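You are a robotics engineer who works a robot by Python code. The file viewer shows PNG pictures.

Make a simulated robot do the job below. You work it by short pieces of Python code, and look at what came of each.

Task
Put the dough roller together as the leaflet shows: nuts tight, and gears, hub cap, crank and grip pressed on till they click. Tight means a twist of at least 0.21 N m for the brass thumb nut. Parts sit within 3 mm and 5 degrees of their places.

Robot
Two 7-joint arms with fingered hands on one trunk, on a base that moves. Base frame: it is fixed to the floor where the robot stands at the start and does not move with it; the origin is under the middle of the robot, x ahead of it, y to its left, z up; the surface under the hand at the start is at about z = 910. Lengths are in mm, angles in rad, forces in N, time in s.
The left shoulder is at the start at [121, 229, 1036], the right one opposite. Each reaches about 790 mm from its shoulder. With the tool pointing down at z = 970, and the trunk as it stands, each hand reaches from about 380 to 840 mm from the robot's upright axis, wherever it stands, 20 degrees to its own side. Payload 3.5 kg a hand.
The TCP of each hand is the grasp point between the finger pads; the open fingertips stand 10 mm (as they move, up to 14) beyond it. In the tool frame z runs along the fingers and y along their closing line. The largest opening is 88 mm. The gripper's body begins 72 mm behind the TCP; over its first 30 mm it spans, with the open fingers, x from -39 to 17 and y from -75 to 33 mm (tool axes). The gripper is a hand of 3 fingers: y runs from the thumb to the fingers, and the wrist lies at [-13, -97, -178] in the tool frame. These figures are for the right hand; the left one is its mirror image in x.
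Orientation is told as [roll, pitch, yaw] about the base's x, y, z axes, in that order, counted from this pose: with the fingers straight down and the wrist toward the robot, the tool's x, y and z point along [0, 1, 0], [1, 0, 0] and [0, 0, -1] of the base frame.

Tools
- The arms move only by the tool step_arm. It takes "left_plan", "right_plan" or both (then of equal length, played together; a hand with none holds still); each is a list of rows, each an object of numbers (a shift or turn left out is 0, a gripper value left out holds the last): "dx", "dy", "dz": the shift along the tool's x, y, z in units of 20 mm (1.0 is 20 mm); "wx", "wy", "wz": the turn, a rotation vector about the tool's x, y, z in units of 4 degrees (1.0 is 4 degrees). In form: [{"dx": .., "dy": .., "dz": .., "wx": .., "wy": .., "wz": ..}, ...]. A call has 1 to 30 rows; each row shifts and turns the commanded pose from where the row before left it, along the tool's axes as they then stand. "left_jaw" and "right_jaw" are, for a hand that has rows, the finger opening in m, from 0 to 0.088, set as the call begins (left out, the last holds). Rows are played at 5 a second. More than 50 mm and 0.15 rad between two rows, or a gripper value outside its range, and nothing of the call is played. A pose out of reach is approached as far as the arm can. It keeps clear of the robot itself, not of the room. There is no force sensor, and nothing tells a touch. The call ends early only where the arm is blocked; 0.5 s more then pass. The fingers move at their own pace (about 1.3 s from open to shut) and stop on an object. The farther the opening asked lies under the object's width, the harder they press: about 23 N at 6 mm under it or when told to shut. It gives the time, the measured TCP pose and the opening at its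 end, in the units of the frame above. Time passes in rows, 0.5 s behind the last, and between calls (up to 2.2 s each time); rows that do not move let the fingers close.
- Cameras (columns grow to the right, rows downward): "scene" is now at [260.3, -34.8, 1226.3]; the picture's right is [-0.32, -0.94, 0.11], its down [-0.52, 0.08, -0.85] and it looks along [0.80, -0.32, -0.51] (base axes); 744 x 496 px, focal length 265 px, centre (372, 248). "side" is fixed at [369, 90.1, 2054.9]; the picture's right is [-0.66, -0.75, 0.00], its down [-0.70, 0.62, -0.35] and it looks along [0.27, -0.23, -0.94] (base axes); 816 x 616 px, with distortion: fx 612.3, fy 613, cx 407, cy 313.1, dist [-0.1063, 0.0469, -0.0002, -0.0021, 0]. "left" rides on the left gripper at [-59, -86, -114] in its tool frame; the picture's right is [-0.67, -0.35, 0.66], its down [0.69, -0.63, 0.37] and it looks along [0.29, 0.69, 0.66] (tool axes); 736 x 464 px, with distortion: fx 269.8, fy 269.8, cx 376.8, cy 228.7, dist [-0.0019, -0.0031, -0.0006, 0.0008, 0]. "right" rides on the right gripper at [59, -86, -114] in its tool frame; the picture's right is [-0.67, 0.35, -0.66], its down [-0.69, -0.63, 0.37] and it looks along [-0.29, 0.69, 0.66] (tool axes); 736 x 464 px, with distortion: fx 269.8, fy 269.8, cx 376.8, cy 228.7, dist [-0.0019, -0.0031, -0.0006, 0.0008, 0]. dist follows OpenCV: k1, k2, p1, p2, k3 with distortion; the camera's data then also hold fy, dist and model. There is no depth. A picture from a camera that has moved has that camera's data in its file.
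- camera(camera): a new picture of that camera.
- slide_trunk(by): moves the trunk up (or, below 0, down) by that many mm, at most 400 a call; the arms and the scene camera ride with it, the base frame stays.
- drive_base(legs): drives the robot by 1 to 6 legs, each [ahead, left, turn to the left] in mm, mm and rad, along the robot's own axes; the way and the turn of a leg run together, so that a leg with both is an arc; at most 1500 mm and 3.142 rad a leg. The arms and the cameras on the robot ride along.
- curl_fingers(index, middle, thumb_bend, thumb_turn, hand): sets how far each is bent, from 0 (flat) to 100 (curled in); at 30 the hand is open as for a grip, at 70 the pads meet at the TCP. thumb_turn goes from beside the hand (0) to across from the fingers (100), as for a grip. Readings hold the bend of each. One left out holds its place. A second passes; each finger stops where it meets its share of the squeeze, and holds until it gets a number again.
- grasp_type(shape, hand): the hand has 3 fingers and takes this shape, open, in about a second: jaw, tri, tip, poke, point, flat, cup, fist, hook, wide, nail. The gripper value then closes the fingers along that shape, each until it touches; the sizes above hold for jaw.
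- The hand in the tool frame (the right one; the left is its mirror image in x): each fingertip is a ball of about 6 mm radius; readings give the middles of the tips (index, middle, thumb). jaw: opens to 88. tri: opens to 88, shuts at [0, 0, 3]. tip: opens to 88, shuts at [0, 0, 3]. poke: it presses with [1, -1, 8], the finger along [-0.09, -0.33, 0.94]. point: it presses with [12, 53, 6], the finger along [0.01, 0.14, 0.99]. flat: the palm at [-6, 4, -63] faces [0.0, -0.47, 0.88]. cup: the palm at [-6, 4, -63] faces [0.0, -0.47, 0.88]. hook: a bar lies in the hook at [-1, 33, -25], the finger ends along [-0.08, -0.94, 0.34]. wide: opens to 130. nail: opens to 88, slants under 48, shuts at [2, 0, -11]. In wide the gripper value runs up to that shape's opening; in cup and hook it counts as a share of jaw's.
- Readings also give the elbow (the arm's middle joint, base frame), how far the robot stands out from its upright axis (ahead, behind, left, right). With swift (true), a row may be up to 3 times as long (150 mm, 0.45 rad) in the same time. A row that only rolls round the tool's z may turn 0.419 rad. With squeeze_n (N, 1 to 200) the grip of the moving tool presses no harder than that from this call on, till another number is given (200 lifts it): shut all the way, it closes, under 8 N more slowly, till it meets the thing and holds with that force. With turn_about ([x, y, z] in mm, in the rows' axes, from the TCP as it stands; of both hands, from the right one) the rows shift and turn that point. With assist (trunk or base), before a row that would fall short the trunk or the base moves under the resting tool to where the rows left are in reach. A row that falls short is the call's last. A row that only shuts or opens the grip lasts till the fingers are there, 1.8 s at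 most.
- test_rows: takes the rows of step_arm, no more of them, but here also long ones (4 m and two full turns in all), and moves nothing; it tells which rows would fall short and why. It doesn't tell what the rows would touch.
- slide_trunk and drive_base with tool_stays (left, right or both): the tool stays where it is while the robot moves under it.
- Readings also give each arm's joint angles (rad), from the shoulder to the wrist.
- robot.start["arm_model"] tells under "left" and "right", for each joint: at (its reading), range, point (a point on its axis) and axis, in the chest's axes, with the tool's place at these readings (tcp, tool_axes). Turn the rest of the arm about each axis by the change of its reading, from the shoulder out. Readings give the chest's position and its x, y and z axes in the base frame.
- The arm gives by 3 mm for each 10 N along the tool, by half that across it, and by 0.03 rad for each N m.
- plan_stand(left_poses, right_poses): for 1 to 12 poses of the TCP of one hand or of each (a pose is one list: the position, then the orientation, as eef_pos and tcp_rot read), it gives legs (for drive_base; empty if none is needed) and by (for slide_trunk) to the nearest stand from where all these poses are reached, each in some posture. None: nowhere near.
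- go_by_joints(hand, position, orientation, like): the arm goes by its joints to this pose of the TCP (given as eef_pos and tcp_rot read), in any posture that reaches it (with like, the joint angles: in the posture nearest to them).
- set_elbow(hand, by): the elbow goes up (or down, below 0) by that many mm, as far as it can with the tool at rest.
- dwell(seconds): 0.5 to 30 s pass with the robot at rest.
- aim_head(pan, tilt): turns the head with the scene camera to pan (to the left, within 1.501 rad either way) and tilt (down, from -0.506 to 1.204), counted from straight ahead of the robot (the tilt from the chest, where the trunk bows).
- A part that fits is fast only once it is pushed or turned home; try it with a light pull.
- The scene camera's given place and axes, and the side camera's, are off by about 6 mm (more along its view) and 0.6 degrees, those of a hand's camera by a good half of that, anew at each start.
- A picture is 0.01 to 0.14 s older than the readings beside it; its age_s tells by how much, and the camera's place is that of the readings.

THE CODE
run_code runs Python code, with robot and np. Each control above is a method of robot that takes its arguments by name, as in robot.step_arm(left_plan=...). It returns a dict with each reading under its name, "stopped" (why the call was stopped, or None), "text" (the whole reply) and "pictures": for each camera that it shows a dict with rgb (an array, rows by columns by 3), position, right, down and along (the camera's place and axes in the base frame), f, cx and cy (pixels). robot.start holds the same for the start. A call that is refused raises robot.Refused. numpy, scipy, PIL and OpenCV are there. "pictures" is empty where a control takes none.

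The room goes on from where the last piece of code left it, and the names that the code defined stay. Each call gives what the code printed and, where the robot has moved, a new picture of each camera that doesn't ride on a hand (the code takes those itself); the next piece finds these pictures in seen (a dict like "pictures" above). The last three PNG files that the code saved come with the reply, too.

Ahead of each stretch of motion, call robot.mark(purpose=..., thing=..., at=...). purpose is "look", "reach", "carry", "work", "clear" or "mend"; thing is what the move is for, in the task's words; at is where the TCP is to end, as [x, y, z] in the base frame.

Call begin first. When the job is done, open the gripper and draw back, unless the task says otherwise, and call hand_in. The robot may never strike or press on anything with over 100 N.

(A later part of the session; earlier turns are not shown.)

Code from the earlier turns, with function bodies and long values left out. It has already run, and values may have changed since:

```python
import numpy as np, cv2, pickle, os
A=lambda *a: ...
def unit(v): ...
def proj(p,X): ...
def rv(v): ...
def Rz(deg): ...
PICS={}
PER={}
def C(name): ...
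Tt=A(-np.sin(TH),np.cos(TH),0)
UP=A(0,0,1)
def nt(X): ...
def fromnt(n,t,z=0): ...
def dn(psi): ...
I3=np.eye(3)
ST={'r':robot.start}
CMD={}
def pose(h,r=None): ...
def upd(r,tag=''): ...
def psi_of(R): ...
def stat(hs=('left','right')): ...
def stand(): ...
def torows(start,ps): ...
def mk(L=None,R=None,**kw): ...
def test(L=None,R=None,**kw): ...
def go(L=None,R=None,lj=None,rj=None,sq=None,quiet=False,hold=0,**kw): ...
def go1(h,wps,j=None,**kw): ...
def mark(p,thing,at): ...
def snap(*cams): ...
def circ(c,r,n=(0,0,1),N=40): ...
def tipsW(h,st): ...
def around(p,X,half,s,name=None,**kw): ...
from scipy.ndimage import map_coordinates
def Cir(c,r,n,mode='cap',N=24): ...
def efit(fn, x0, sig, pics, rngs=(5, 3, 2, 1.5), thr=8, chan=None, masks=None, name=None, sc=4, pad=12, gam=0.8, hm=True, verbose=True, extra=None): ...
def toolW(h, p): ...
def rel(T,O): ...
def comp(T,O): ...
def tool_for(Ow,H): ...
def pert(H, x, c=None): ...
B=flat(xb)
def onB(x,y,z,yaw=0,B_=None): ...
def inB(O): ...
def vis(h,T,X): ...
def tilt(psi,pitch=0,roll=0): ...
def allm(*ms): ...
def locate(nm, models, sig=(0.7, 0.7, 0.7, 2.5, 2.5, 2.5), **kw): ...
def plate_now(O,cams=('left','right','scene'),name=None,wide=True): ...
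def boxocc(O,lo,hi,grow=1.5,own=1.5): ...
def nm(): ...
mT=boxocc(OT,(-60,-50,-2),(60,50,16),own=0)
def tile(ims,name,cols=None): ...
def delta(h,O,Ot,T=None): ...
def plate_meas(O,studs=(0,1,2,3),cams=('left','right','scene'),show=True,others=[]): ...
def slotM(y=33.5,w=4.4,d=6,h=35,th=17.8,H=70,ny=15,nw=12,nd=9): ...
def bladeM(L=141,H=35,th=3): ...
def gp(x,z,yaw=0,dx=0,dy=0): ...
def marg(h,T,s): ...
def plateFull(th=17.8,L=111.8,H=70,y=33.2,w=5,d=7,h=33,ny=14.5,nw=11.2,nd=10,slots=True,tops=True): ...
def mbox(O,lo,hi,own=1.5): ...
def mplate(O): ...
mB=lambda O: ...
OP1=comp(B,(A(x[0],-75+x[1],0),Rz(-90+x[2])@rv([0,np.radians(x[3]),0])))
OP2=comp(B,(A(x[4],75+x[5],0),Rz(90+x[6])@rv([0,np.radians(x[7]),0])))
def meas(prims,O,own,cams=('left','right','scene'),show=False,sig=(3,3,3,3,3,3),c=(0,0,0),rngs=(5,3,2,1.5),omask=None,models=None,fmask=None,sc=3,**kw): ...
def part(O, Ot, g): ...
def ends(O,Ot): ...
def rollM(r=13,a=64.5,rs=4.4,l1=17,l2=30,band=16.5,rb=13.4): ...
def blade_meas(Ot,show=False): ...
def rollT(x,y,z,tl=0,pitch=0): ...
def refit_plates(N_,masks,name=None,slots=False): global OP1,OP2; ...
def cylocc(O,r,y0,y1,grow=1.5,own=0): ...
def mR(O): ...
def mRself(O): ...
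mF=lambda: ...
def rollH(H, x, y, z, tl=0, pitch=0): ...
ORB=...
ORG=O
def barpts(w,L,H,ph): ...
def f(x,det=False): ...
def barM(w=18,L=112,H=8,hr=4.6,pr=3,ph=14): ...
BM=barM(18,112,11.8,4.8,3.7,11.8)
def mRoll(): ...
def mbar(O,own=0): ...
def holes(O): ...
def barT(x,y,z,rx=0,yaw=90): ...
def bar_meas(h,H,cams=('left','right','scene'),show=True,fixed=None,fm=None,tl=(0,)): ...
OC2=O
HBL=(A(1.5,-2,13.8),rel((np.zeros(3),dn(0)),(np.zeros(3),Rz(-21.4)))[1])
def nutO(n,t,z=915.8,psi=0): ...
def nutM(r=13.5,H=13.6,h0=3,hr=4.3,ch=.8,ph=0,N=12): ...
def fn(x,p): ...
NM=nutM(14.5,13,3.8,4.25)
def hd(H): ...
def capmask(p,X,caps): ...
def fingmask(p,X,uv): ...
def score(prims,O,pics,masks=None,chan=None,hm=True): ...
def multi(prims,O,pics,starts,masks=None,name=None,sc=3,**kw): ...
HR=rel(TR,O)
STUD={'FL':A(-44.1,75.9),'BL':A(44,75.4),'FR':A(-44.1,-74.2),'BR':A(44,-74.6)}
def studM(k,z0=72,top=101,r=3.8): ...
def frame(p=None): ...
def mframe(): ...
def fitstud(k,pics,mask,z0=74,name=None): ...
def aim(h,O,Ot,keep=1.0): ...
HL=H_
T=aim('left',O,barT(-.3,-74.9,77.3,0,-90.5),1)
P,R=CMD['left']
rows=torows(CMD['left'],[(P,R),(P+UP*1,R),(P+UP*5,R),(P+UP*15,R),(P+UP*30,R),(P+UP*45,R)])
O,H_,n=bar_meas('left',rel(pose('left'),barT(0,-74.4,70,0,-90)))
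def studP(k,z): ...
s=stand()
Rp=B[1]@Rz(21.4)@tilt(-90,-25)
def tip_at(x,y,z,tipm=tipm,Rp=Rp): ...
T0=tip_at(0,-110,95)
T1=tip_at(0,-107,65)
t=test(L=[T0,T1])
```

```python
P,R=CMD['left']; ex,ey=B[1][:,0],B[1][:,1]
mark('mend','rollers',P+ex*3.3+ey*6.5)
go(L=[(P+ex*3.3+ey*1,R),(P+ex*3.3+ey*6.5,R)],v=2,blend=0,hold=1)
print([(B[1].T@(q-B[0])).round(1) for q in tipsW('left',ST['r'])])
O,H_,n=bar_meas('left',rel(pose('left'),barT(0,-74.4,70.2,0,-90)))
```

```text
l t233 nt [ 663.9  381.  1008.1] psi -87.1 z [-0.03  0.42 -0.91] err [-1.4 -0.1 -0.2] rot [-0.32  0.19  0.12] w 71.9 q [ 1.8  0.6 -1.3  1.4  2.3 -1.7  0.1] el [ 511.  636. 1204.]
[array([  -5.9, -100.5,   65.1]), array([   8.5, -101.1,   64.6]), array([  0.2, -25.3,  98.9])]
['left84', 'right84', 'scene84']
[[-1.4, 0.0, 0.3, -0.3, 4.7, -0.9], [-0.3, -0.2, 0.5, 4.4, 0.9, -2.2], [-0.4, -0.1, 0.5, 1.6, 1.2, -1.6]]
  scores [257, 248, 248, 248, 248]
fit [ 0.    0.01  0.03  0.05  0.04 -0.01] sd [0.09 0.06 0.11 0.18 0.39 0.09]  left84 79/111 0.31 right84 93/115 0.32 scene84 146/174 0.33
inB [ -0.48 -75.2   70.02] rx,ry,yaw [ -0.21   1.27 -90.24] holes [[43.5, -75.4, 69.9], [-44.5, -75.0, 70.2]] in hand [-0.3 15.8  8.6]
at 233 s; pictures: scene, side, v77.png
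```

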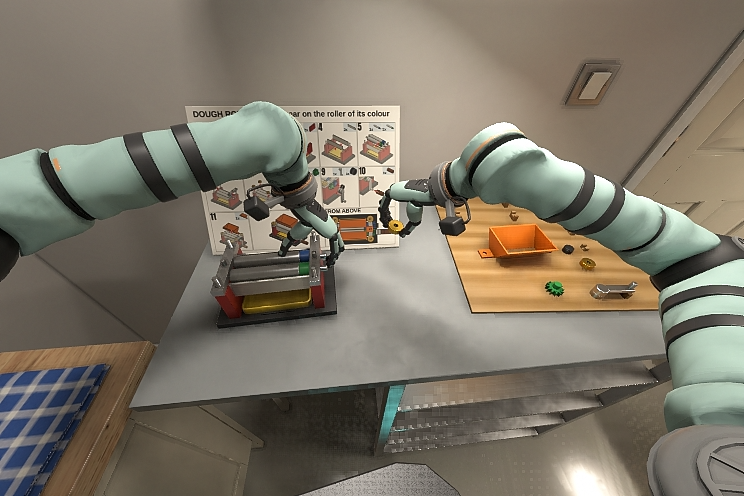

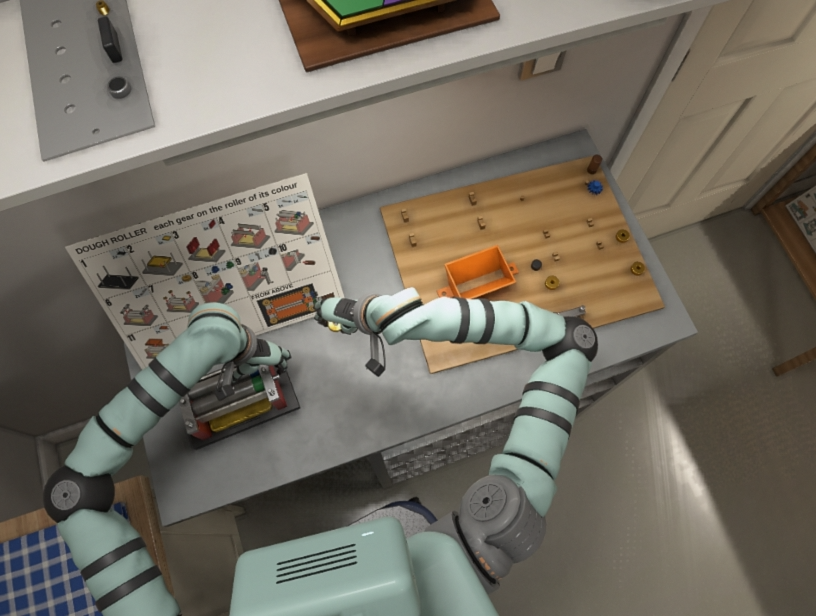

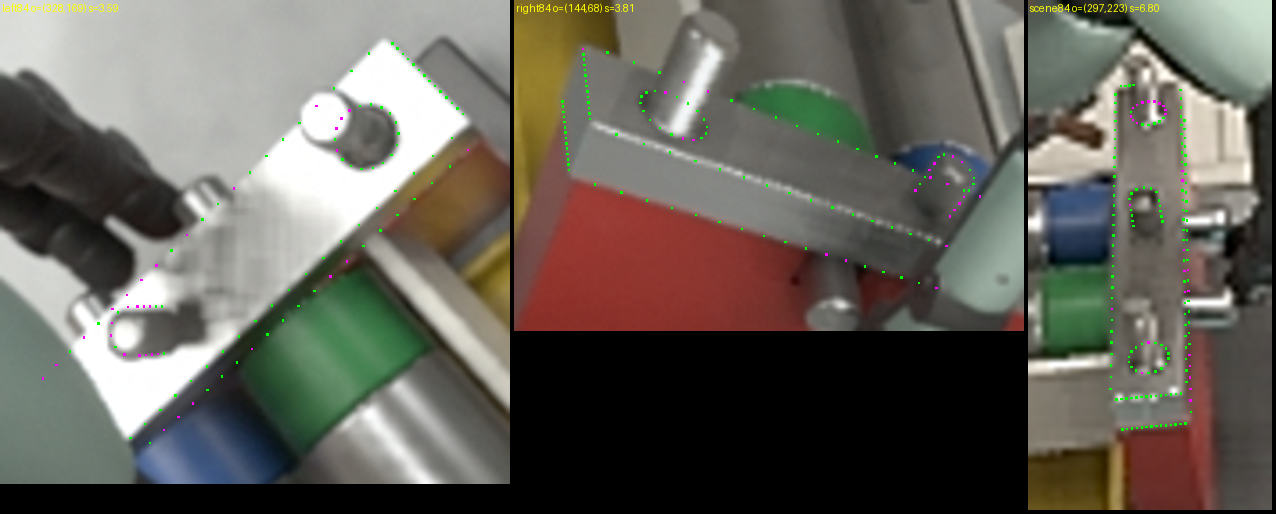

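```python
OC1=barT(-.45,-75.1,70.1,0,-90.2)
ORB=(ORB[0]+ey*.8,ORB[1]); ORG=(ORG[0]+ey*1,ORG[1])
def frame(p=None,skip=()):
    return [(plateFull(slots=False,tops=False),*OP1),(plateFull(slots=False,tops=False),*OP2),(BM,*OC2),(BM,*OC1),(sum([studM(k,83) for k in STUD if k not in skip],[]),*B)]
def mframe(): return allm(mplate(OP1),mplate(OP2),mT,boxocc(OC2,(-9,-56,0),(9,56,12)),boxocc(OC1,(-9,-56,0),(9,56,12)))
print(hd(HR))
HR0=(A(-2.5,0,12),HBL[1])
def nutT(k,z,psi,dx=0,dy=0): return onB(STUD[k][0]+dx,STUD[k][1]+dy,z)[0],Rz(psi-21.4)
Th=tool_for(nutT('FR',108,125),HR0); print(nt(Th[0]),marg('right',Th,stand()))
for VL in [(fromnt(625,545,1060),tilt(-55,18)),(fromnt(640,545,1060),tilt(-45,18)),(fromnt(600,560,1050),tilt(-60,20))]:
    print(marg('left',VL,stand())); vis('left',VL,[studP('FR',100),studP('FR',70),studP('BR',100),studP('FL',100)])
vis('right',Th,[studP('FR',100),studP('FR',70),studP('BR',100),studP('FL',100)])
```

```text
[-0.8  1.5 10.5] [ -3.9   5.9 -18.7]
[ 618.31  367.38 1043.69] 0.23
0.46
left cam [ 514.  605. 1140.] px [[465.0, 127.0], [483.0, 148.0], [399.0, 171.0], [451.0, 264.0]] d [284. 297. 324. 175.]
0.42
left cam [ 521.  585. 1140.] px [[512.0, 101.0], [531.0, 127.0], [431.0, 146.0], [479.0, 265.0]] d [265. 279. 306. 162.]
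0.29
left cam [ 494.  632. 1126.] px [[430.0, 139.0], [448.0, 158.0], [377.0, 181.0], [413.0, 249.0]] d [309. 320. 351. 193.]
right cam [ 615.  263. 1158.] px [[351.0, 295.0], [325.0, 303.0], [408.0, 439.0], [456.0, 243.0]] d [171. 196. 198. 289.]
at 233 s; pictures: none, as the robot has not moved
```

```python
VL=(fromnt(640,515,1060),tilt(-45,18))
P,R=CMD['left']
Lw=[(P-ey*6+UP*12,R),(P-ey*4+UP*62,R),(fromnt(650,450,1072),tilt(-60,5)),VL]
Rw=[(fromnt(660,235,1052),tilt(65,5)),(fromnt(622,290,1056),dn(110)),(Th[0]+UP*8-Tt*10,Th[1]),Th]
PLn=mk(Lw,Rw,v=28,w=.11)
for a,b in zip(PLn['left'],PLn['right']): print(nt(a[0]).round(),nt(b[0]).round(),round(psi_of(b[1])))
t=test(L=Lw,R=Rw,v=28)
```

```text
[ 665.  378. 1015.] [ 687.  221. 1046.] 47
[ 666.  375. 1030.] [ 681.  224. 1047.] 51
[ 665.  377. 1052.] [ 673.  229. 1049.] 57
[ 664.  384. 1070.] [ 664.  233. 1051.] 62
[ 662.  393. 1071.] [ 657.  239. 1052.] 68
[ 660.  403. 1071.] [ 652.  246. 1053.] 74
[ 658.  412. 1071.] [ 647.  254. 1053.] 80
[ 656.  421. 1071.] [ 642.  261. 1054.] 86
[ 654.  430. 1072.] [ 637.  268. 1054.] 92
[ 652.  440. 1072.] [ 632.  275. 1055.] 98
[ 650.  451. 1071.] [ 627.  283. 1055.] 104
[ 648.  465. 1069.] [ 623.  295. 1055.] 110
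[ 645.  482. 1066.] [ 621.  317. 1054.] 116
[ 643.  498. 1063.] [ 619.  343. 1053.] 122
[ 641.  509. 1061.] [ 618.  360. 1049.] 125
[ 640.  515. 1060.] [ 618.  367. 1044.] 125
test 16 rows: every row is in reach
left fingertips at the last pose, as now bent (base frame): [[794.0, 210.0, 1070.0], [807.0, 215.0, 1070.0], [767.0, 284.0, 1044.0]]
right fingertips at the last pose, as now bent (base frame): [[703.0, 134.0, 1041.0], [716.0, 138.0, 1041.0], [715.0, 103.0, 1042.0]]
at 233 s; pictures: scene, side
```

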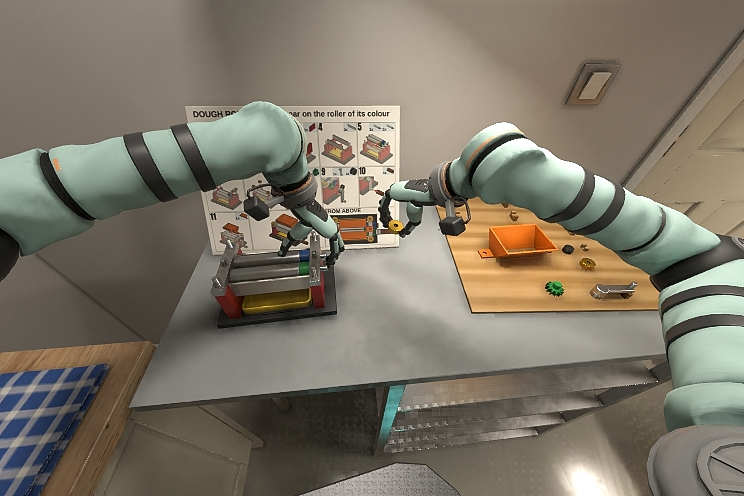

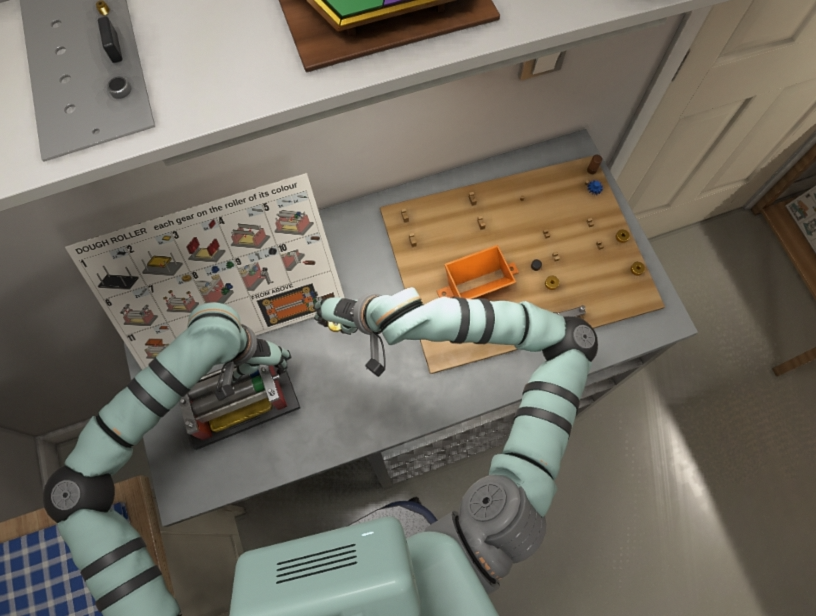

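```python
mark('carry','brass thumb nut',Th[0])
go(L=Lw,R=Rw,v=28,w=.11,hold=1)
NUTS={}
def mnut(O,own=0):
    Oc=(O[0],O[1]@rv([np.pi/2,0,0])); return cylocc(Oc,14.5,0,13,grow=1,own=own)
def loc_all(n,extra=None,skip=()):
    for k in n:
        if k.startswith('side'): continue
        locate(k,lambda p:frame(skip=list(skip)+list(NUTS)),masks=allm(mframe(),mRoll(),*[mnut(o) for o in NUTS.values()],*([extra] if extra else [])),rngs=(4,2.5,1.5),verbose=False)
    print('  per',[PER[k].round(1).tolist() for k in n])
def nutdesc(O,k):
    z=B[1].T@O[1][:,2]; c=B[1].T@(O[0]-B[0]); ph=(np.degrees(np.arctan2(O[1][1,0],O[1][0,0]))+21.4)%30
    return 'nut off %s z %.1f lean x,y %s phase %.1f'%((c[:2]-STUD[k]).round(2),c[2],np.degrees(z[:2]).round(1),ph)
def nut_meas(k,O,cams=('left','right','scene'),show=True,ph=(0,10,20),sig=(3,3,3,6,6,10),dxy=((0,0),),n=None):
    if n is None:
        n=snap(*cams); loc_all(n,mnut(O),skip=[k])
    O=multi(NM,O,n,[(dx,dy,0,0,0,a) for a in ph for dx,dy in dxy],sig=sig,rngs=(4,2.5,1.5),thr=4,name=nm() if show else None,sc=3.3,hm=False,masks=fingmask,c=(0,0,9))
    print(nutdesc(O,k)); return O,n
O,n=nut_meas('FR',comp(pose('right'),HR0),dxy=((0,0),(2,0),(0,2),(0,-2)))
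print(hd(rel(pose('right'),O)))
```

```text
l t237 nt [ 637.7  516.4 1060.6] psi -45.1 z [ 0.22 -0.22 -0.95] err [-2.3  1.4  0.6] rot [-0.31  0.08 -0.21] w 71.7 q [ 1.3  1.4 -1.   2.1  1.8 -0.7  0.4] el [ 337.  834. 1189.]
r t237 nt [ 619.2  370.9 1043.5] psi 124.9 z [ 0. -0. -1.] err [ 0.9  3.5 -0.2] rot [-0.16 -0.18 -0.12] w 21.6 q [ 1.4  0.6 -0.8  1.6  2.5 -1.9 -0.2] el [ 588.   51. 1113.]
['left85', 'right85', 'scene85']
  per [[-0.6, 0.8, 1.6, 0.7, 9.7, -0.1], [-0.1, 0.6, 0.7, -0.9, 1.2, 0.8], [-1.0, -0.4, 0.9, 1.6, 0.5, -0.3]]
  scores [69, 69, 68, 68, 68, 68, 67, 67, 63, 40, 34, 29]
fit [ 0.01  0.02  0.02  0.42 -0.24  1.92] sd [0.13 0.13 0.16 0.86 0.95 2.22]  left85 7/8 0.33 right85 29/31 0.27 scene85 48/51 0.29
nut off [0.84 5.15] z 108.0 lean x,y [1.5 1. ] phase 14.7
[-3.2  1.6 11.8] [-0.3  1.9 -9.8]
at 237 s; pictures: scene, side, v78.png
```

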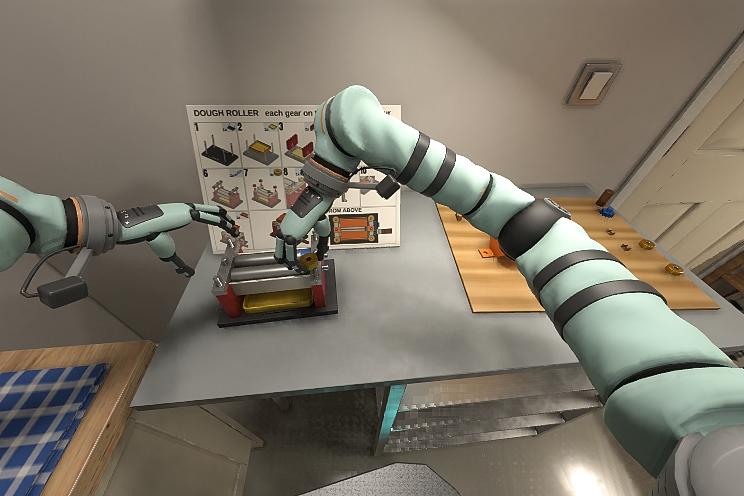

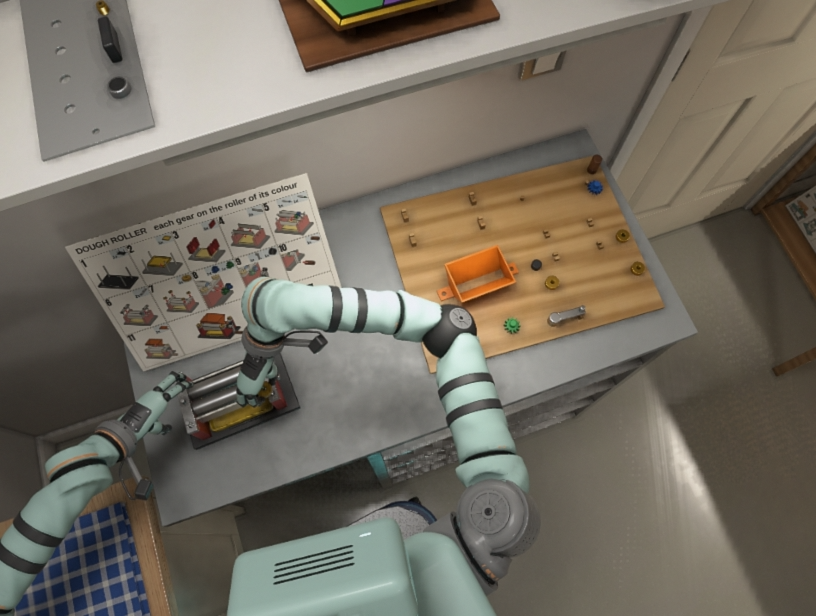

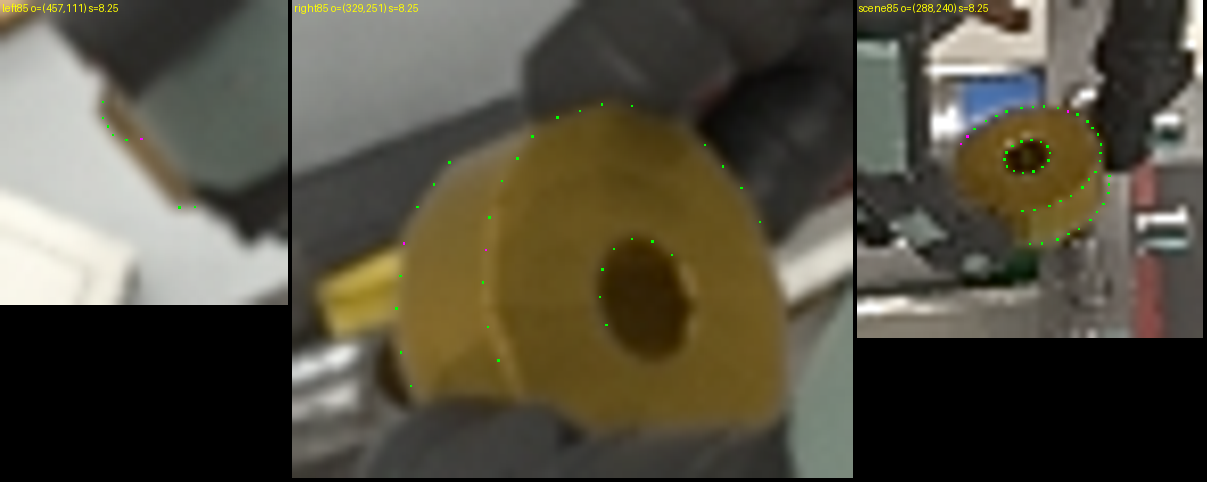

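```python
CMD['right']=(CMD['right'][0]+fromnt(-.5,2.8,.3),CMD['right'][1]); CMD['left']=(CMD['left'][0]+fromnt(-1.5,1.8,.6),CMD['left'][1])
X=studP('FR',98)
def studlines(k,z0=82,z1=101): return [circ(studP(k,z0),4),circ(studP(k,z1),4)]
tile([around(C(n[0]),X,(40,35),8,grid=0,gam=.8,lines=studlines('FR')),around(C(n[1]),X,(65,55),6,grid=0,gam=.8,lines=studlines('FR')),around(C(n[2]),X,(25,25),13,grid=0,gam=.8,lines=studlines('FR'))],nm(),2)
```

```text
left85 origin (463, 93) s 8
right85 origin (275, 241) s 6
scene85 origin (288, 243) s 13
at 237 s; pictures: v79.png
```

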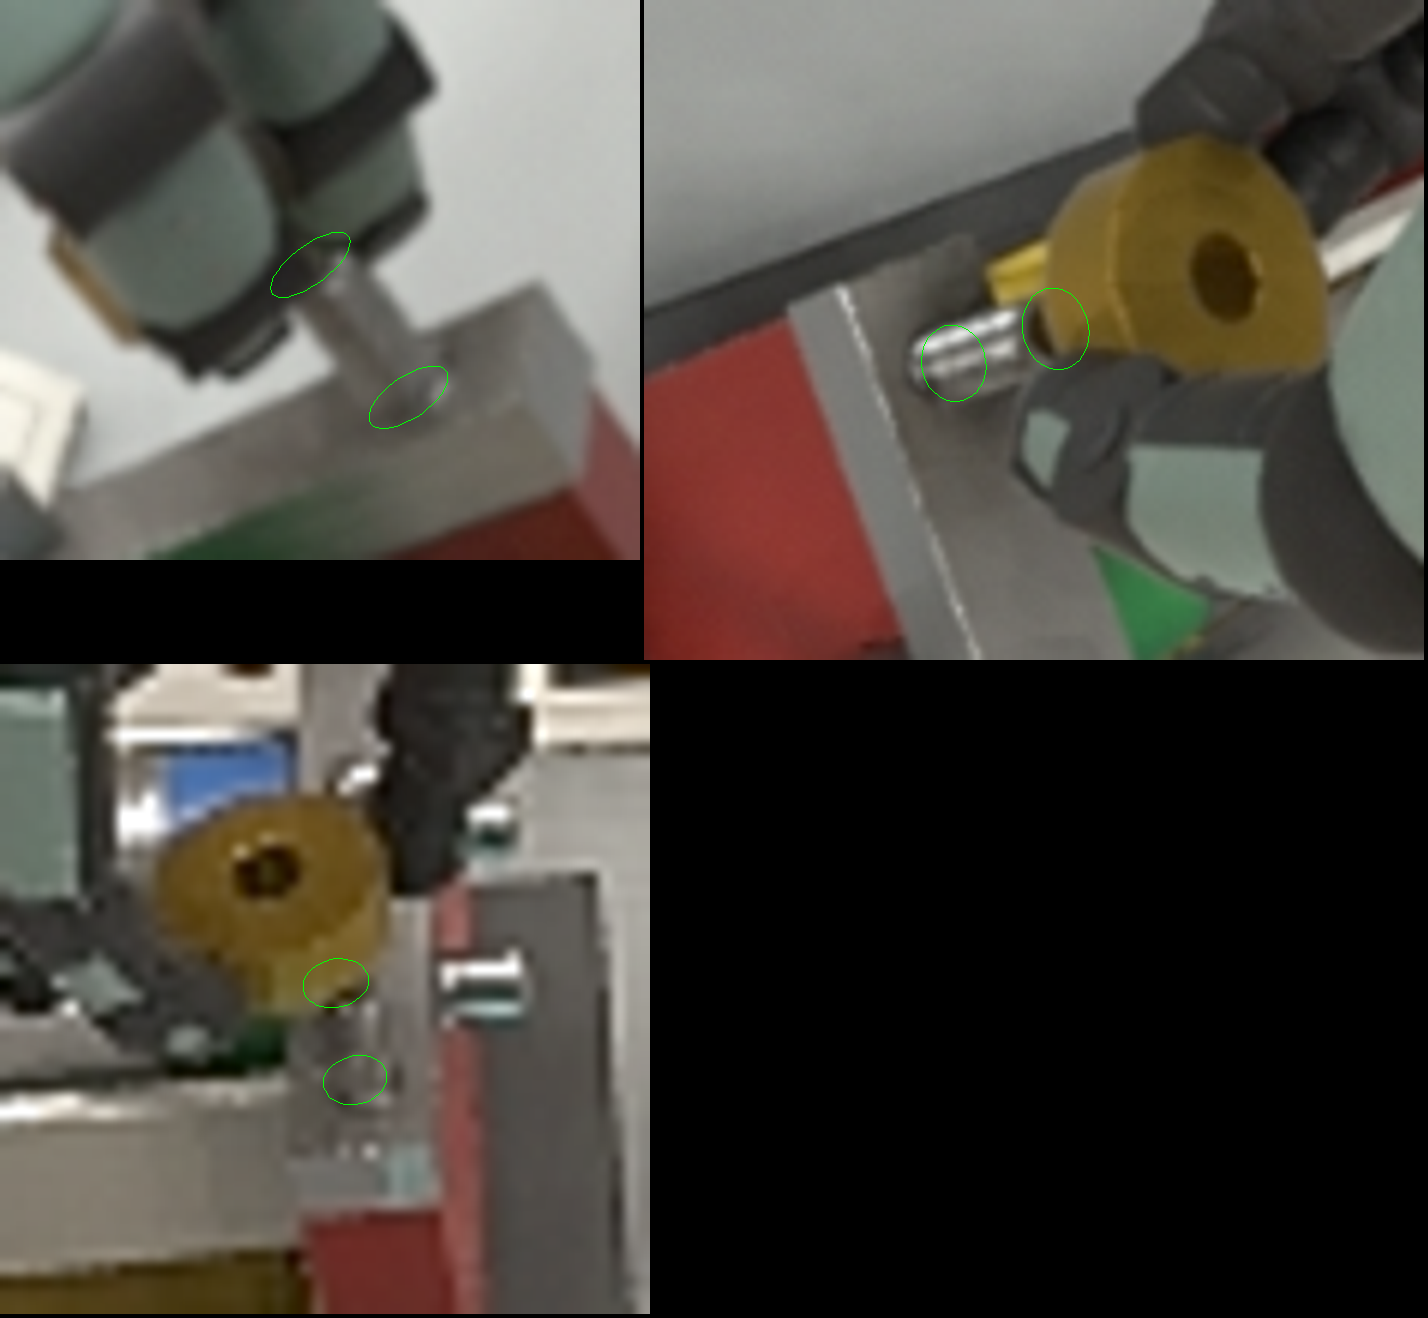

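```python
def nut_meas(k,O,cams=('left','right','scene'),show=True,ph=(0,10,20),sig=(3,3,3,6,6,10),dxy=((0,0),),n=None):
    if n is None:
        n=snap(*cams); loc_all(n,mnut(O))
    O=multi(NM,O,n,[(dx,dy,0,0,0,a) for a in ph for dx,dy in dxy],sig=sig,rngs=(4,2.5,1.5),thr=4,name=nm() if show else None,sc=3.3,hm=False,masks=fingmask,c=(0,0,9))
    print(nutdesc(O,k)); return O,n
def level(O,g=1):
    z=O[1][:,2]; w=np.cross(z,UP); return rv(w*g)@O[1]
O,n=nut_meas('FR',O,show=False)
HR=rel(pose('right'),O)
Ot=(studP('FR',102.8),level(O,.7))
T=aim('right',O,Ot,.8); print(nt(T[0]-CMD['right'][0]))
go(R=[(T[0]+UP*3,T[1]),T],v=3,w=.02,hold=1,blend=4)
O,n=nut_meas('FR',comp(pose('right'),HR)); print(hd(rel(pose('right'),O)))
```

```text
['left86', 'right86', 'scene86']
  per [[-0.5, 0.8, 1.6, 0.5, 10.3, -0.1], [-0.3, 0.6, 0.8, -0.8, 0.8, 0.2], [-1.0, -0.4, 0.9, 1.5, 0.5, -0.3]]
  scores [67, 67, 63]
fit [-0.02  0.01  0.03 -0.31  0.01 -0.11] sd [0.13 0.15 0.18 0.88 0.97 2.3 ]  left86 5/7 0.32 right86 31/32 0.27 scene86 44/50 0.29
nut off [0.84 5.36] z 107.9 lean x,y [1.1 0.4] phase 15.9
[-0.45 -5.31 -5.29]
r t238 nt [ 618.8  364.3 1038.4] psi 124.9 z [ 0.01  0.   -1.  ] err [ 1.5 -0.5 -0.3] rot [-0.1   0.12 -0.07] w 21.6 q [ 1.4  0.7 -0.8  1.6  2.4 -1.9 -0.2] el [ 587.   44. 1107.]
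['left87', 'right87', 'scene87']
  per [[-0.5, 0.7, 1.5, 0.3, 9.4, 0.4], [-1.6, -0.5, 0.1, 0.5, 2.3, 1.3], [-1.0, -0.3, 0.9, 1.6, 0.7, -0.9]]
  scores [59, 58, 56]
fit [ 0.03 -0.55 -0.51 -0.74  1.57 -2.58] sd [0.17 0.18 0.16 0.88 1.02 2.47]  left87 4/7 0.23 right87 26/31 0.30 scene87 46/51 0.29
nut off [-0.   -1.78] z 102.1 lean x,y [0.1 7.1] phase 18.3
[-2.7  1.3 12.6] [  5.2   5.2 -13.2]
at 239 s; pictures: scene, side, v80.png
```

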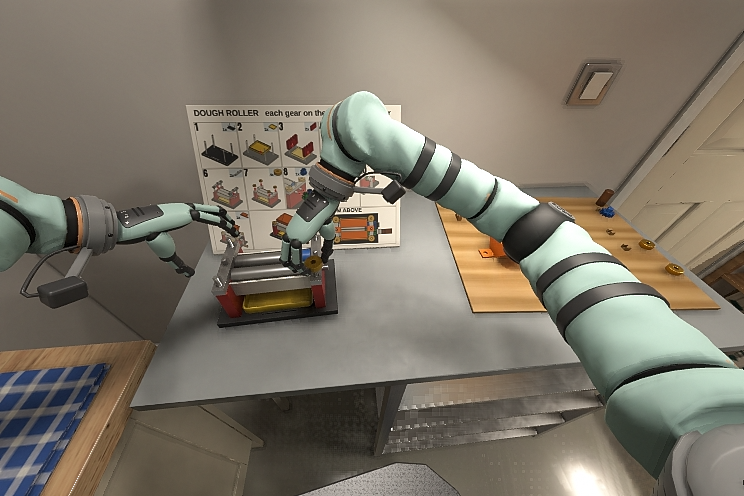

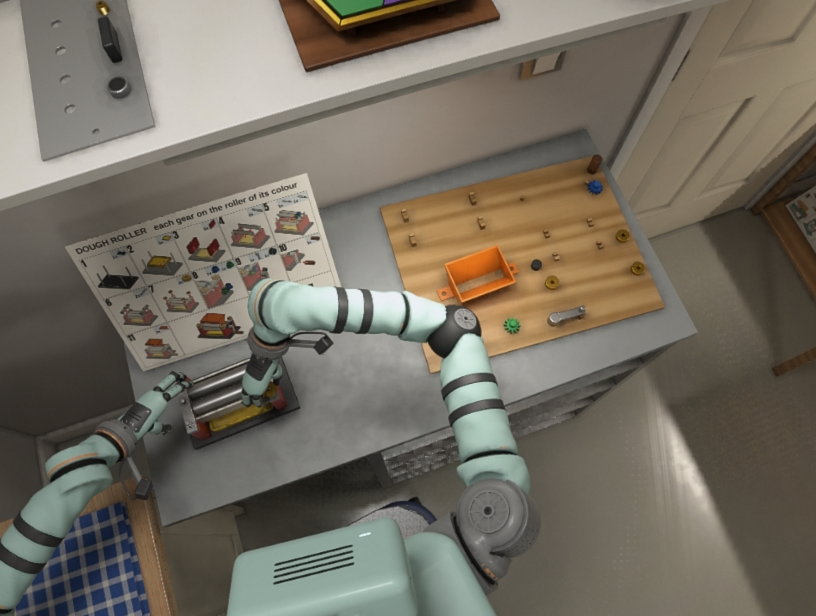

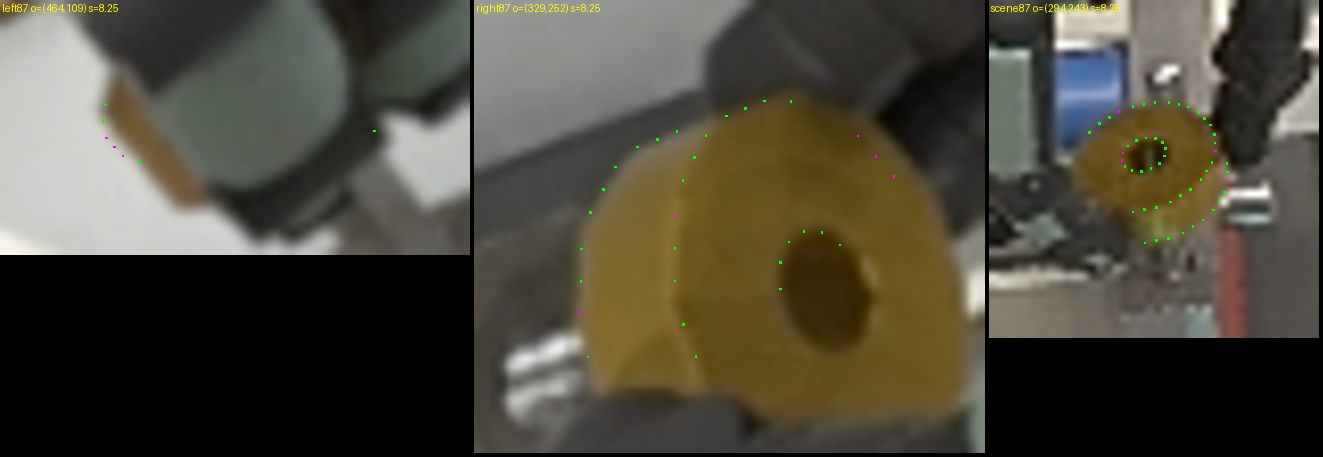

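```python
from scipy.spatial import ConvexHull
def nutV(d):
    r,H,h0,ch=d[:4]; an=np.arange(12)*np.pi/6; u=np.stack([np.cos(an),np.sin(an),0*an],1)
    return np.vstack([u*(r-ch)+UP*H,u*r+UP*(H-ch),u*r+UP*(h0+ch),u*(r-ch)+UP*h0])
def hullidx(V,O,p):
    uv=proj(p,O[0]+V@O[1].T); h=ConvexHull(uv).vertices
    return [(a,b,max(1,int(np.linalg.norm(uv[a]-uv[b])/2.5+.5))) for a,b in zip(h,np.roll(h,-1)) if np.linalg.norm(uv[a]-uv[b])>1.2]
def hullprims(V,idx): return [('s',V[a],V[b],None,N,.5/N) for a,b,N in idx]
def nutP(d,idx): return hullprims(nutV(d),idx)+[Cir((0,0,d[1]-.5),d[4],(0,0,1),'hole',16)]
ND=A(14.5,13,3.5,.8,4.25)
x=A(782.6,-405.9,20.7,717.9,-402,2.7,*ND,0,0,0)
pics=['right73','right74','scene73','side73']
for it,rng in enumerate((2,1.5,1.3)):
    IDX={k:[hullidx(nutV(x[6:11]),nutO(x[3*i],x[3*i+1],915.8,x[3*i+2]),C(k)) for i in(0,1)] for k in pics}
    def fn(x,p):
        e=x[11:14] if p['name']=='right74' else np.zeros(3)
        return [(nutP(x[6:11],IDX[p['name']][i]),nutO(x[3*i],x[3*i+1],915.8,x[3*i+2])[0]+e,nutO(0,0,0,x[3*i+2])[1]) for i in(0,1)]
    x=efit(fn,x,[2,2,5,2,2,5,1,1,2,.4,.5,1,1,1],pics,rngs=(rng,),thr=3,name=nm() if it==2 else None,sc=4.5,hm=False,masks=fingmask)
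```

```text
fit [ 782.48 -406.11   20.48  717.77 -401.81    2.76   14.23   13.06    3.16    0.36    4.22   -0.64   -0.39    0.43] sd [0.26 0.11 1.32 0.1  0.08 0.62 0.05 0.4  0.46 0.15 0.04 0.09 0.13 0.23]  right73 152/163 0.22 right74 77/177 0.34 scene73 37/60 0.32 side73 45/60 0.32
fit [ 782.53 -406.17   19.36  717.77 -401.8     2.78   14.17   13.1     2.93    0.3     4.2    -1.     -0.5     0.49] sd [0.28 0.11 1.17 0.1  0.08 0.55 0.05 0.42 0.49 0.15 0.05 0.08 0.11 0.2 ]  right73 151/161 0.23 right74 115/174 0.32 scene73 37/60 0.30 side73 47/60 0.34
fit [ 782.58 -406.14   19.31  717.76 -401.8     2.85   14.15   13.11    2.87    0.31    4.2    -1.03   -0.54    0.44] sd [0.28 0.11 1.2  0.11 0.09 0.59 0.06 0.42 0.5  0.15 0.05 0.08 0.11 0.2 ]  right73 152/160 0.24 right74 113/172 0.34 scene73 44/60 0.32 side73 48/60 0.35
at 239 s; pictures: v81.png
```

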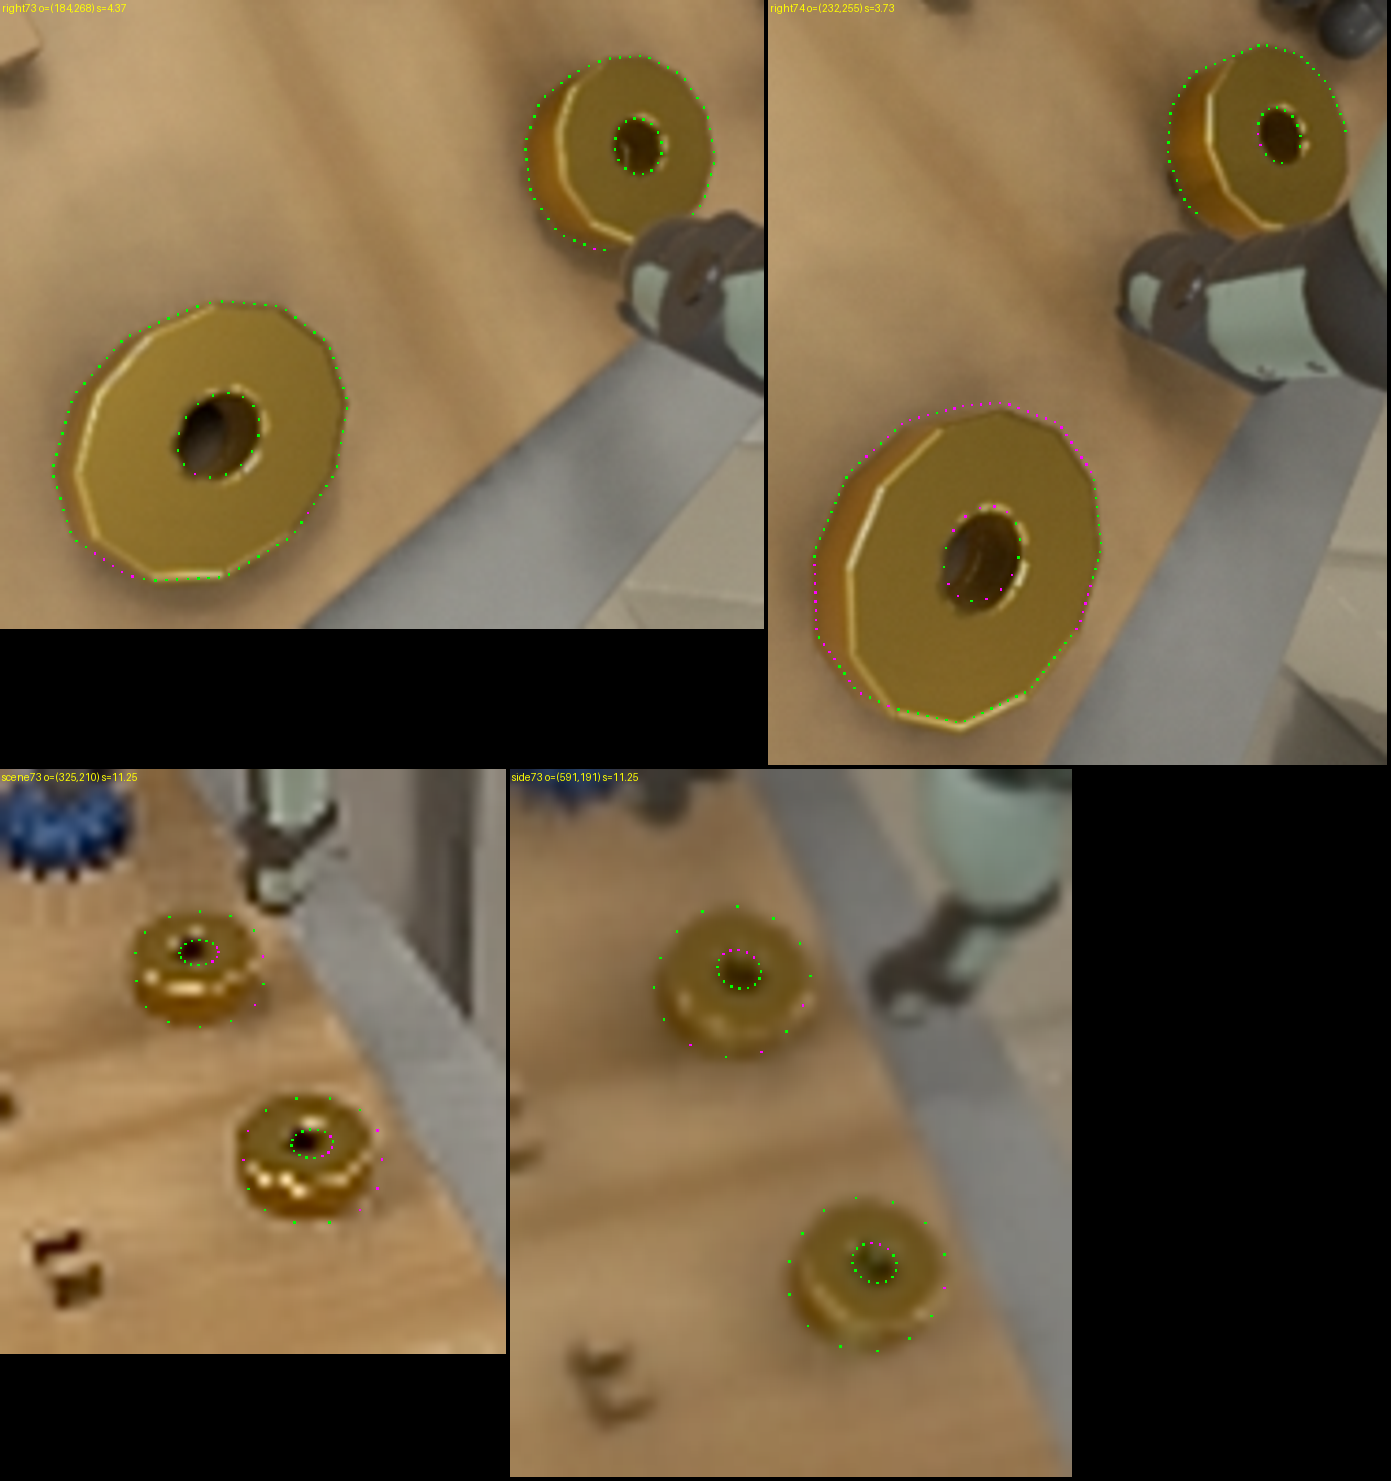

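```python
ND=A(14.15,13.1,2.9,.3,4.2); NV=nutV(ND)
def brassmask(O):
    def m(p,X,uv):
        im=p['rgb'].astype(np.float32); L=(X-O[0])@O[1]; hole=np.hypot(L[:,0],L[:,1])<7
        c=np.where(hole[:,None],proj(p,O[0]+O[1][:,2]*12.6)[None],proj(p,O[0]+O[1][:,2]*8)[None]); d=c-uv; d/=np.linalg.norm(d,axis=1)[:,None]+1e-9; d[hole]*=-1
        k=np.clip(3.0*170/np.linalg.norm(O[0]-p['position']),1.6,3); q=uv+d*k
        col=np.stack([map_coordinates(im[...,i],[q[:,1],q[:,0]],order=1,mode='nearest') for i in range(3)],1)
        return ((col[:,0]-col[:,2])/(col[:,0]+col[:,2]+10)>.22)&(col[:,0]<1.75*col[:,1])&(col[:,0]>col[:,1])
    return m
def nutfit(O,n,sig=(3,3,3,3,3,8),rngs=(3,2,1.5,1.3),name=None,masks=None,verbose=True,lean0=None):
    x=np.zeros(6); f=lambda x:comp(O,pert((np.zeros(3),I3),x,A(0,0,8)))
    for it,rng in enumerate(rngs):
        Oc=f(x); IDX={k:hullidx(NV,Oc,C(k)) for k in n}; last=it==len(rngs)-1; xc=x.copy()
        x=efit(lambda y,p:[(nutP(ND,IDX[p['name']]),*f(y))],xc,np.where(A(sig)>0,50,0),n,rngs=(rng,),thr=4,name=name if last else None,sc=3.3,hm=False,masks=allm(brassmask(Oc),*([masks] if masks else [])),verbose=verbose and last,extra=lambda y:y/np.maximum(sig,1e-3))
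    return f(x)
def nutscore(O,n): return sum(score(nutP(ND,hullidx(NV,O,C(k))),O,[k],brassmask(O),hm=False) for k in n)
def nut_meas(k,O,cams=('left','right','scene'),show=True,ph=(0,10,20),sig=(3,3,3,3,3,8),dxy=((0,0),),n=None):
    if n is None:
        n=snap(*cams); loc_all(n,mnut(O))
    res=[nutfit(comp(O,(A(dx,dy,0),Rz(a))),n,sig,verbose=False) for a in ph for dx,dy in dxy]; sc_=[nutscore(o,n) for o in res]; print('  scores',np.round(sc_))
    O=nutfit(res[int(np.argmax(sc_))],n,sig,rngs=(1.3,),name=nm() if show else None)
    print(nutdesc(O,k)); return O,n
for nn in (['left86','right86','scene86'],n):
    T_=pose('right',PICS[nn[0]]['st'])
    O,_=nut_meas('FR',comp(T_,HR),n=nn,show=nn is n); print(hd(rel(toolW('right',C(nn[1])),O)))
```

```text
scores [79. 78. 80.]
fit [ 0.04 -0.04 -0.03  0.49  0.07  1.22] sd [0.09 0.18 0.2  0.74 0.96 1.51]  left86 5/5 0.16 right86 57/59 0.28 scene86 35/38 0.26
nut off [0.74 5.09] z 107.8 lean x,y [1.1 2.5] phase 15.7
[-3.4  1.  12.6] [  0.4   2.6 -40.8]
  scores [78. 74. 76.]
fit [-0.01  0.05  0.04  0.33 -0.21  0.54] sd [0.13 0.14 0.2  0.89 0.92 1.53]  left87 7/8 0.38 right87 58/59 0.30 scene87 37/40 0.39
nut off [-0.43 -0.91] z 103.1 lean x,y [1.8 0.5] phase 17.6
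[-4.9  2.2 11.7] [ -0.9   2.2 -12.6]
at 239 s; pictures: v82.png
```

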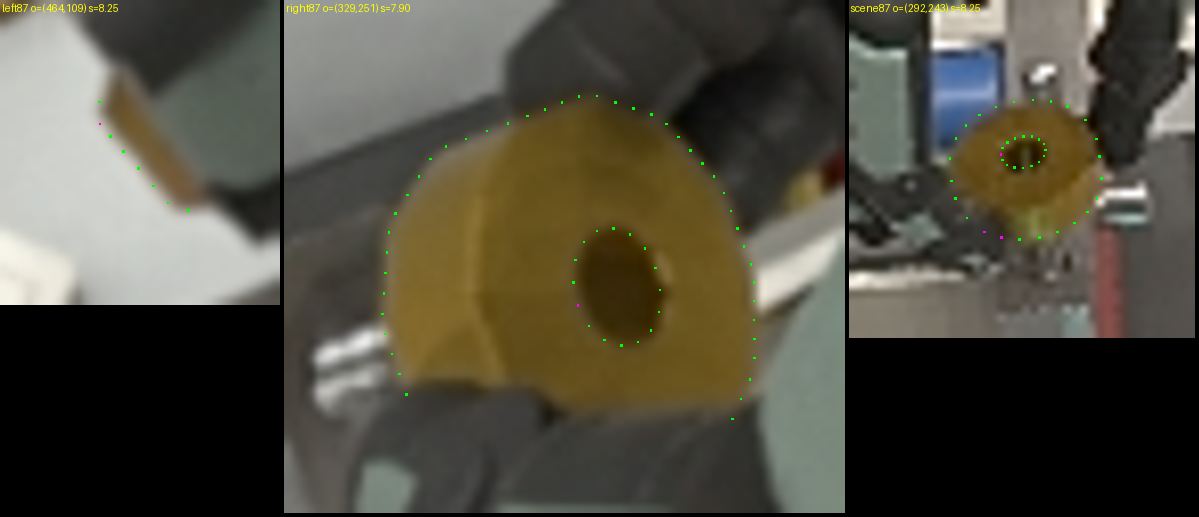

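```python
HR=rel(pose('right'),O)
P,R=CMD['right']; d=ex*.3+ey*.7
go(R=[(P+d-UP*1,R),(P+d-UP*5,R)],v=1.7,blend=0,hold=1)
O,n=nut_meas('FR',comp(pose('right'),HR),ph=(0,)); print(hd(rel(pose('right'),O)))
```

```text
r t240 nt [ 617.6  365.9 1034.8] psi 124.9 z [ 0.01  0.   -1.  ] err [-0.   0.3  1.1] rot [-0.1   0.12 -0.07] w 21.6 q [ 1.4  0.6 -0.8  1.6  2.4 -1.9 -0.2] el [ 586.   44. 1106.]
['left88', 'right88', 'scene88']
  per [[-0.5, 0.7, 1.4, 0.6, 9.4, 0.5], [0.0, 1.7, -1.2, -0.7, 2.6, 2.8], [-1.0, -0.3, 1.0, 1.7, 0.9, -1.0]]
  scores [86.]
fit [ 0.01 -0.02 -0.02 -0.08  0.36  0.34] sd [0.14 0.13 0.19 0.81 0.91 1.38]  left88 7/7 0.15 right88 57/59 0.27 scene88 37/40 0.25
nut off [-0.45 -0.52] z 98.2 lean x,y [0.6 2. ] phase 16.7
[-3.2  0.7 12.9] [  1.    2.4 -11.8]
at 240 s; pictures: scene, side, v83.png
```

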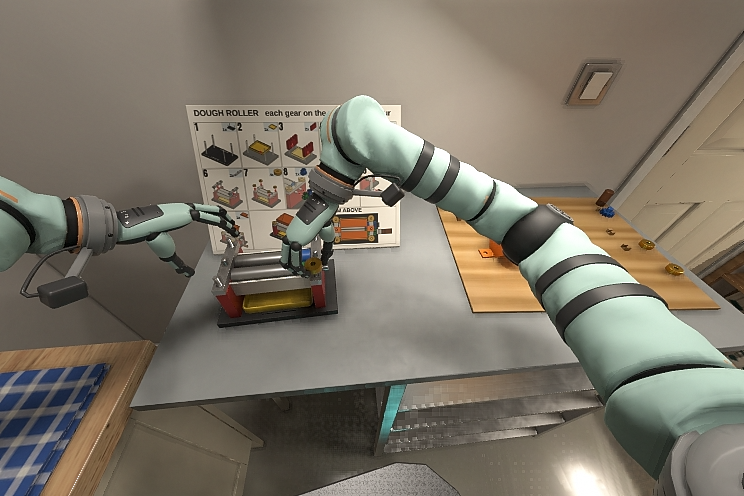

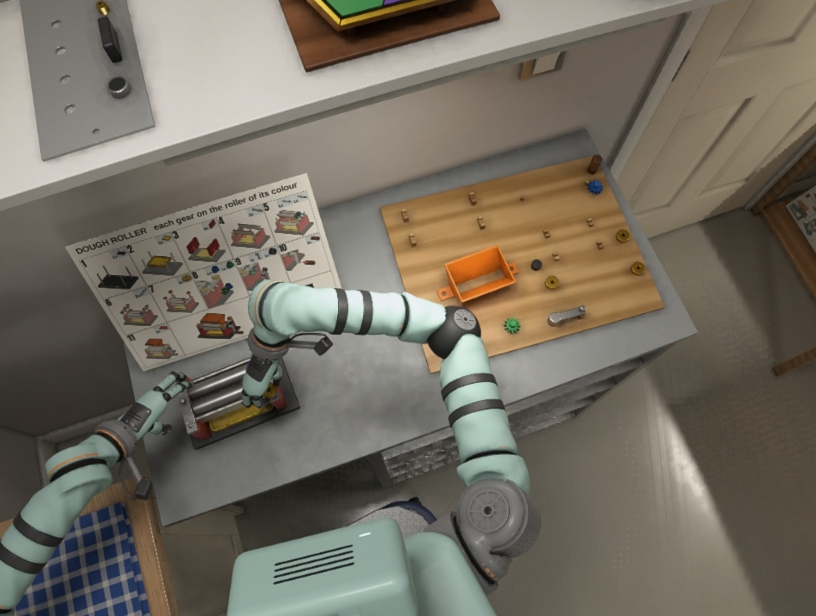

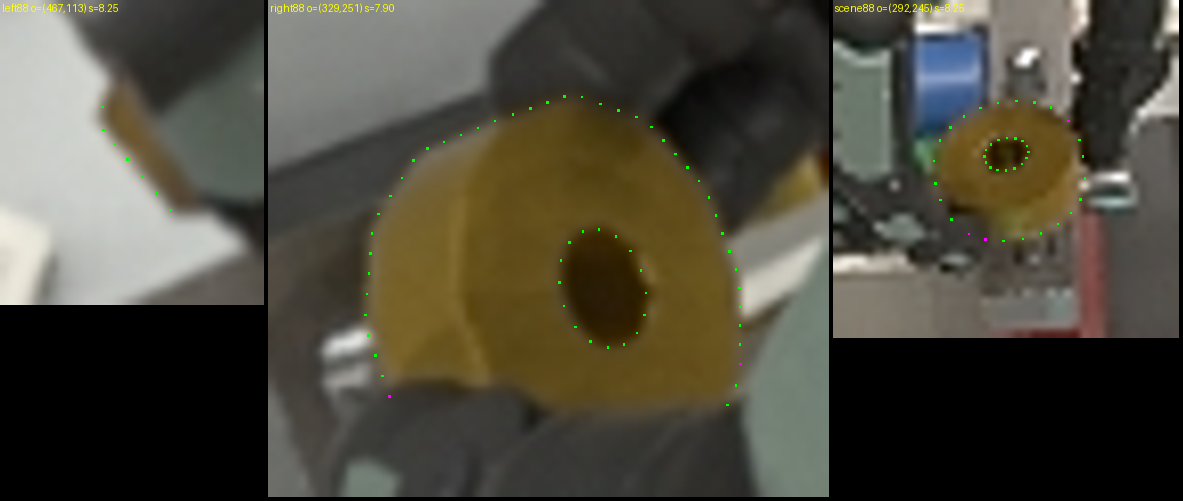

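```python
HR=rel(pose('right'),O)
def guarded(h,d,steps,lim=2.0,e0=0.4,v=2.5):
    d=A(d); u=unit(d)
    for i in range(steps):
        P,R=CMD[h]; go1(h,[(P+d,R)],v=v,quiet=True,ease=False)
        e=(pose(h)[0]-CMD[h][0]); print('  step',i,'nt',nt(pose(h)[0]).round(1),'err',nt(e).round(1),'w',ST['r'][h+'_gripper_width'])
        if -e@u-e0>lim: return True
    return False
P,R=CMD['right']
c=guarded('right',-UP*4+(ex*.1+ey*.1),2,lim=1.6)
O,n=nut_meas('FR',comp(pose('right'),HR),ph=(0,)); print(hd(rel(pose('right'),O)))
```

```text
step 0 nt [ 619.6  365.8 1029.8] err [1.8 0.1 0.1] w 21.6
  step 1 nt [ 618.3  365.6 1024.8] err [ 0.5 -0.2 -0.9] w 21.2
['left89', 'right89', 'scene89']
  per [[0.4, -0.2, 1.1, 0.1, 7.1, 0.5], [0.1, 0.4, -1.8, -4.1, 2.3, 2.2], [-1.0, -0.2, 1.1, 0.7, 0.7, -0.3]]
  scores [83.]
fit [-0.01  0.01  0.01  0.08 -0.12 -0.02] sd [0.13 0.12 0.18 0.79 0.89 1.36]  left89 8/8 0.15 right89 55/59 0.22 scene89 35/40 0.33
nut off [-0.4 -1. ] z 89.6 lean x,y [1.2 1.4] phase 16.7
[-2.5  0.9 11.5] [  0.1   2.5 -11.8]
at 241 s; pictures: scene, side, v84.png
```

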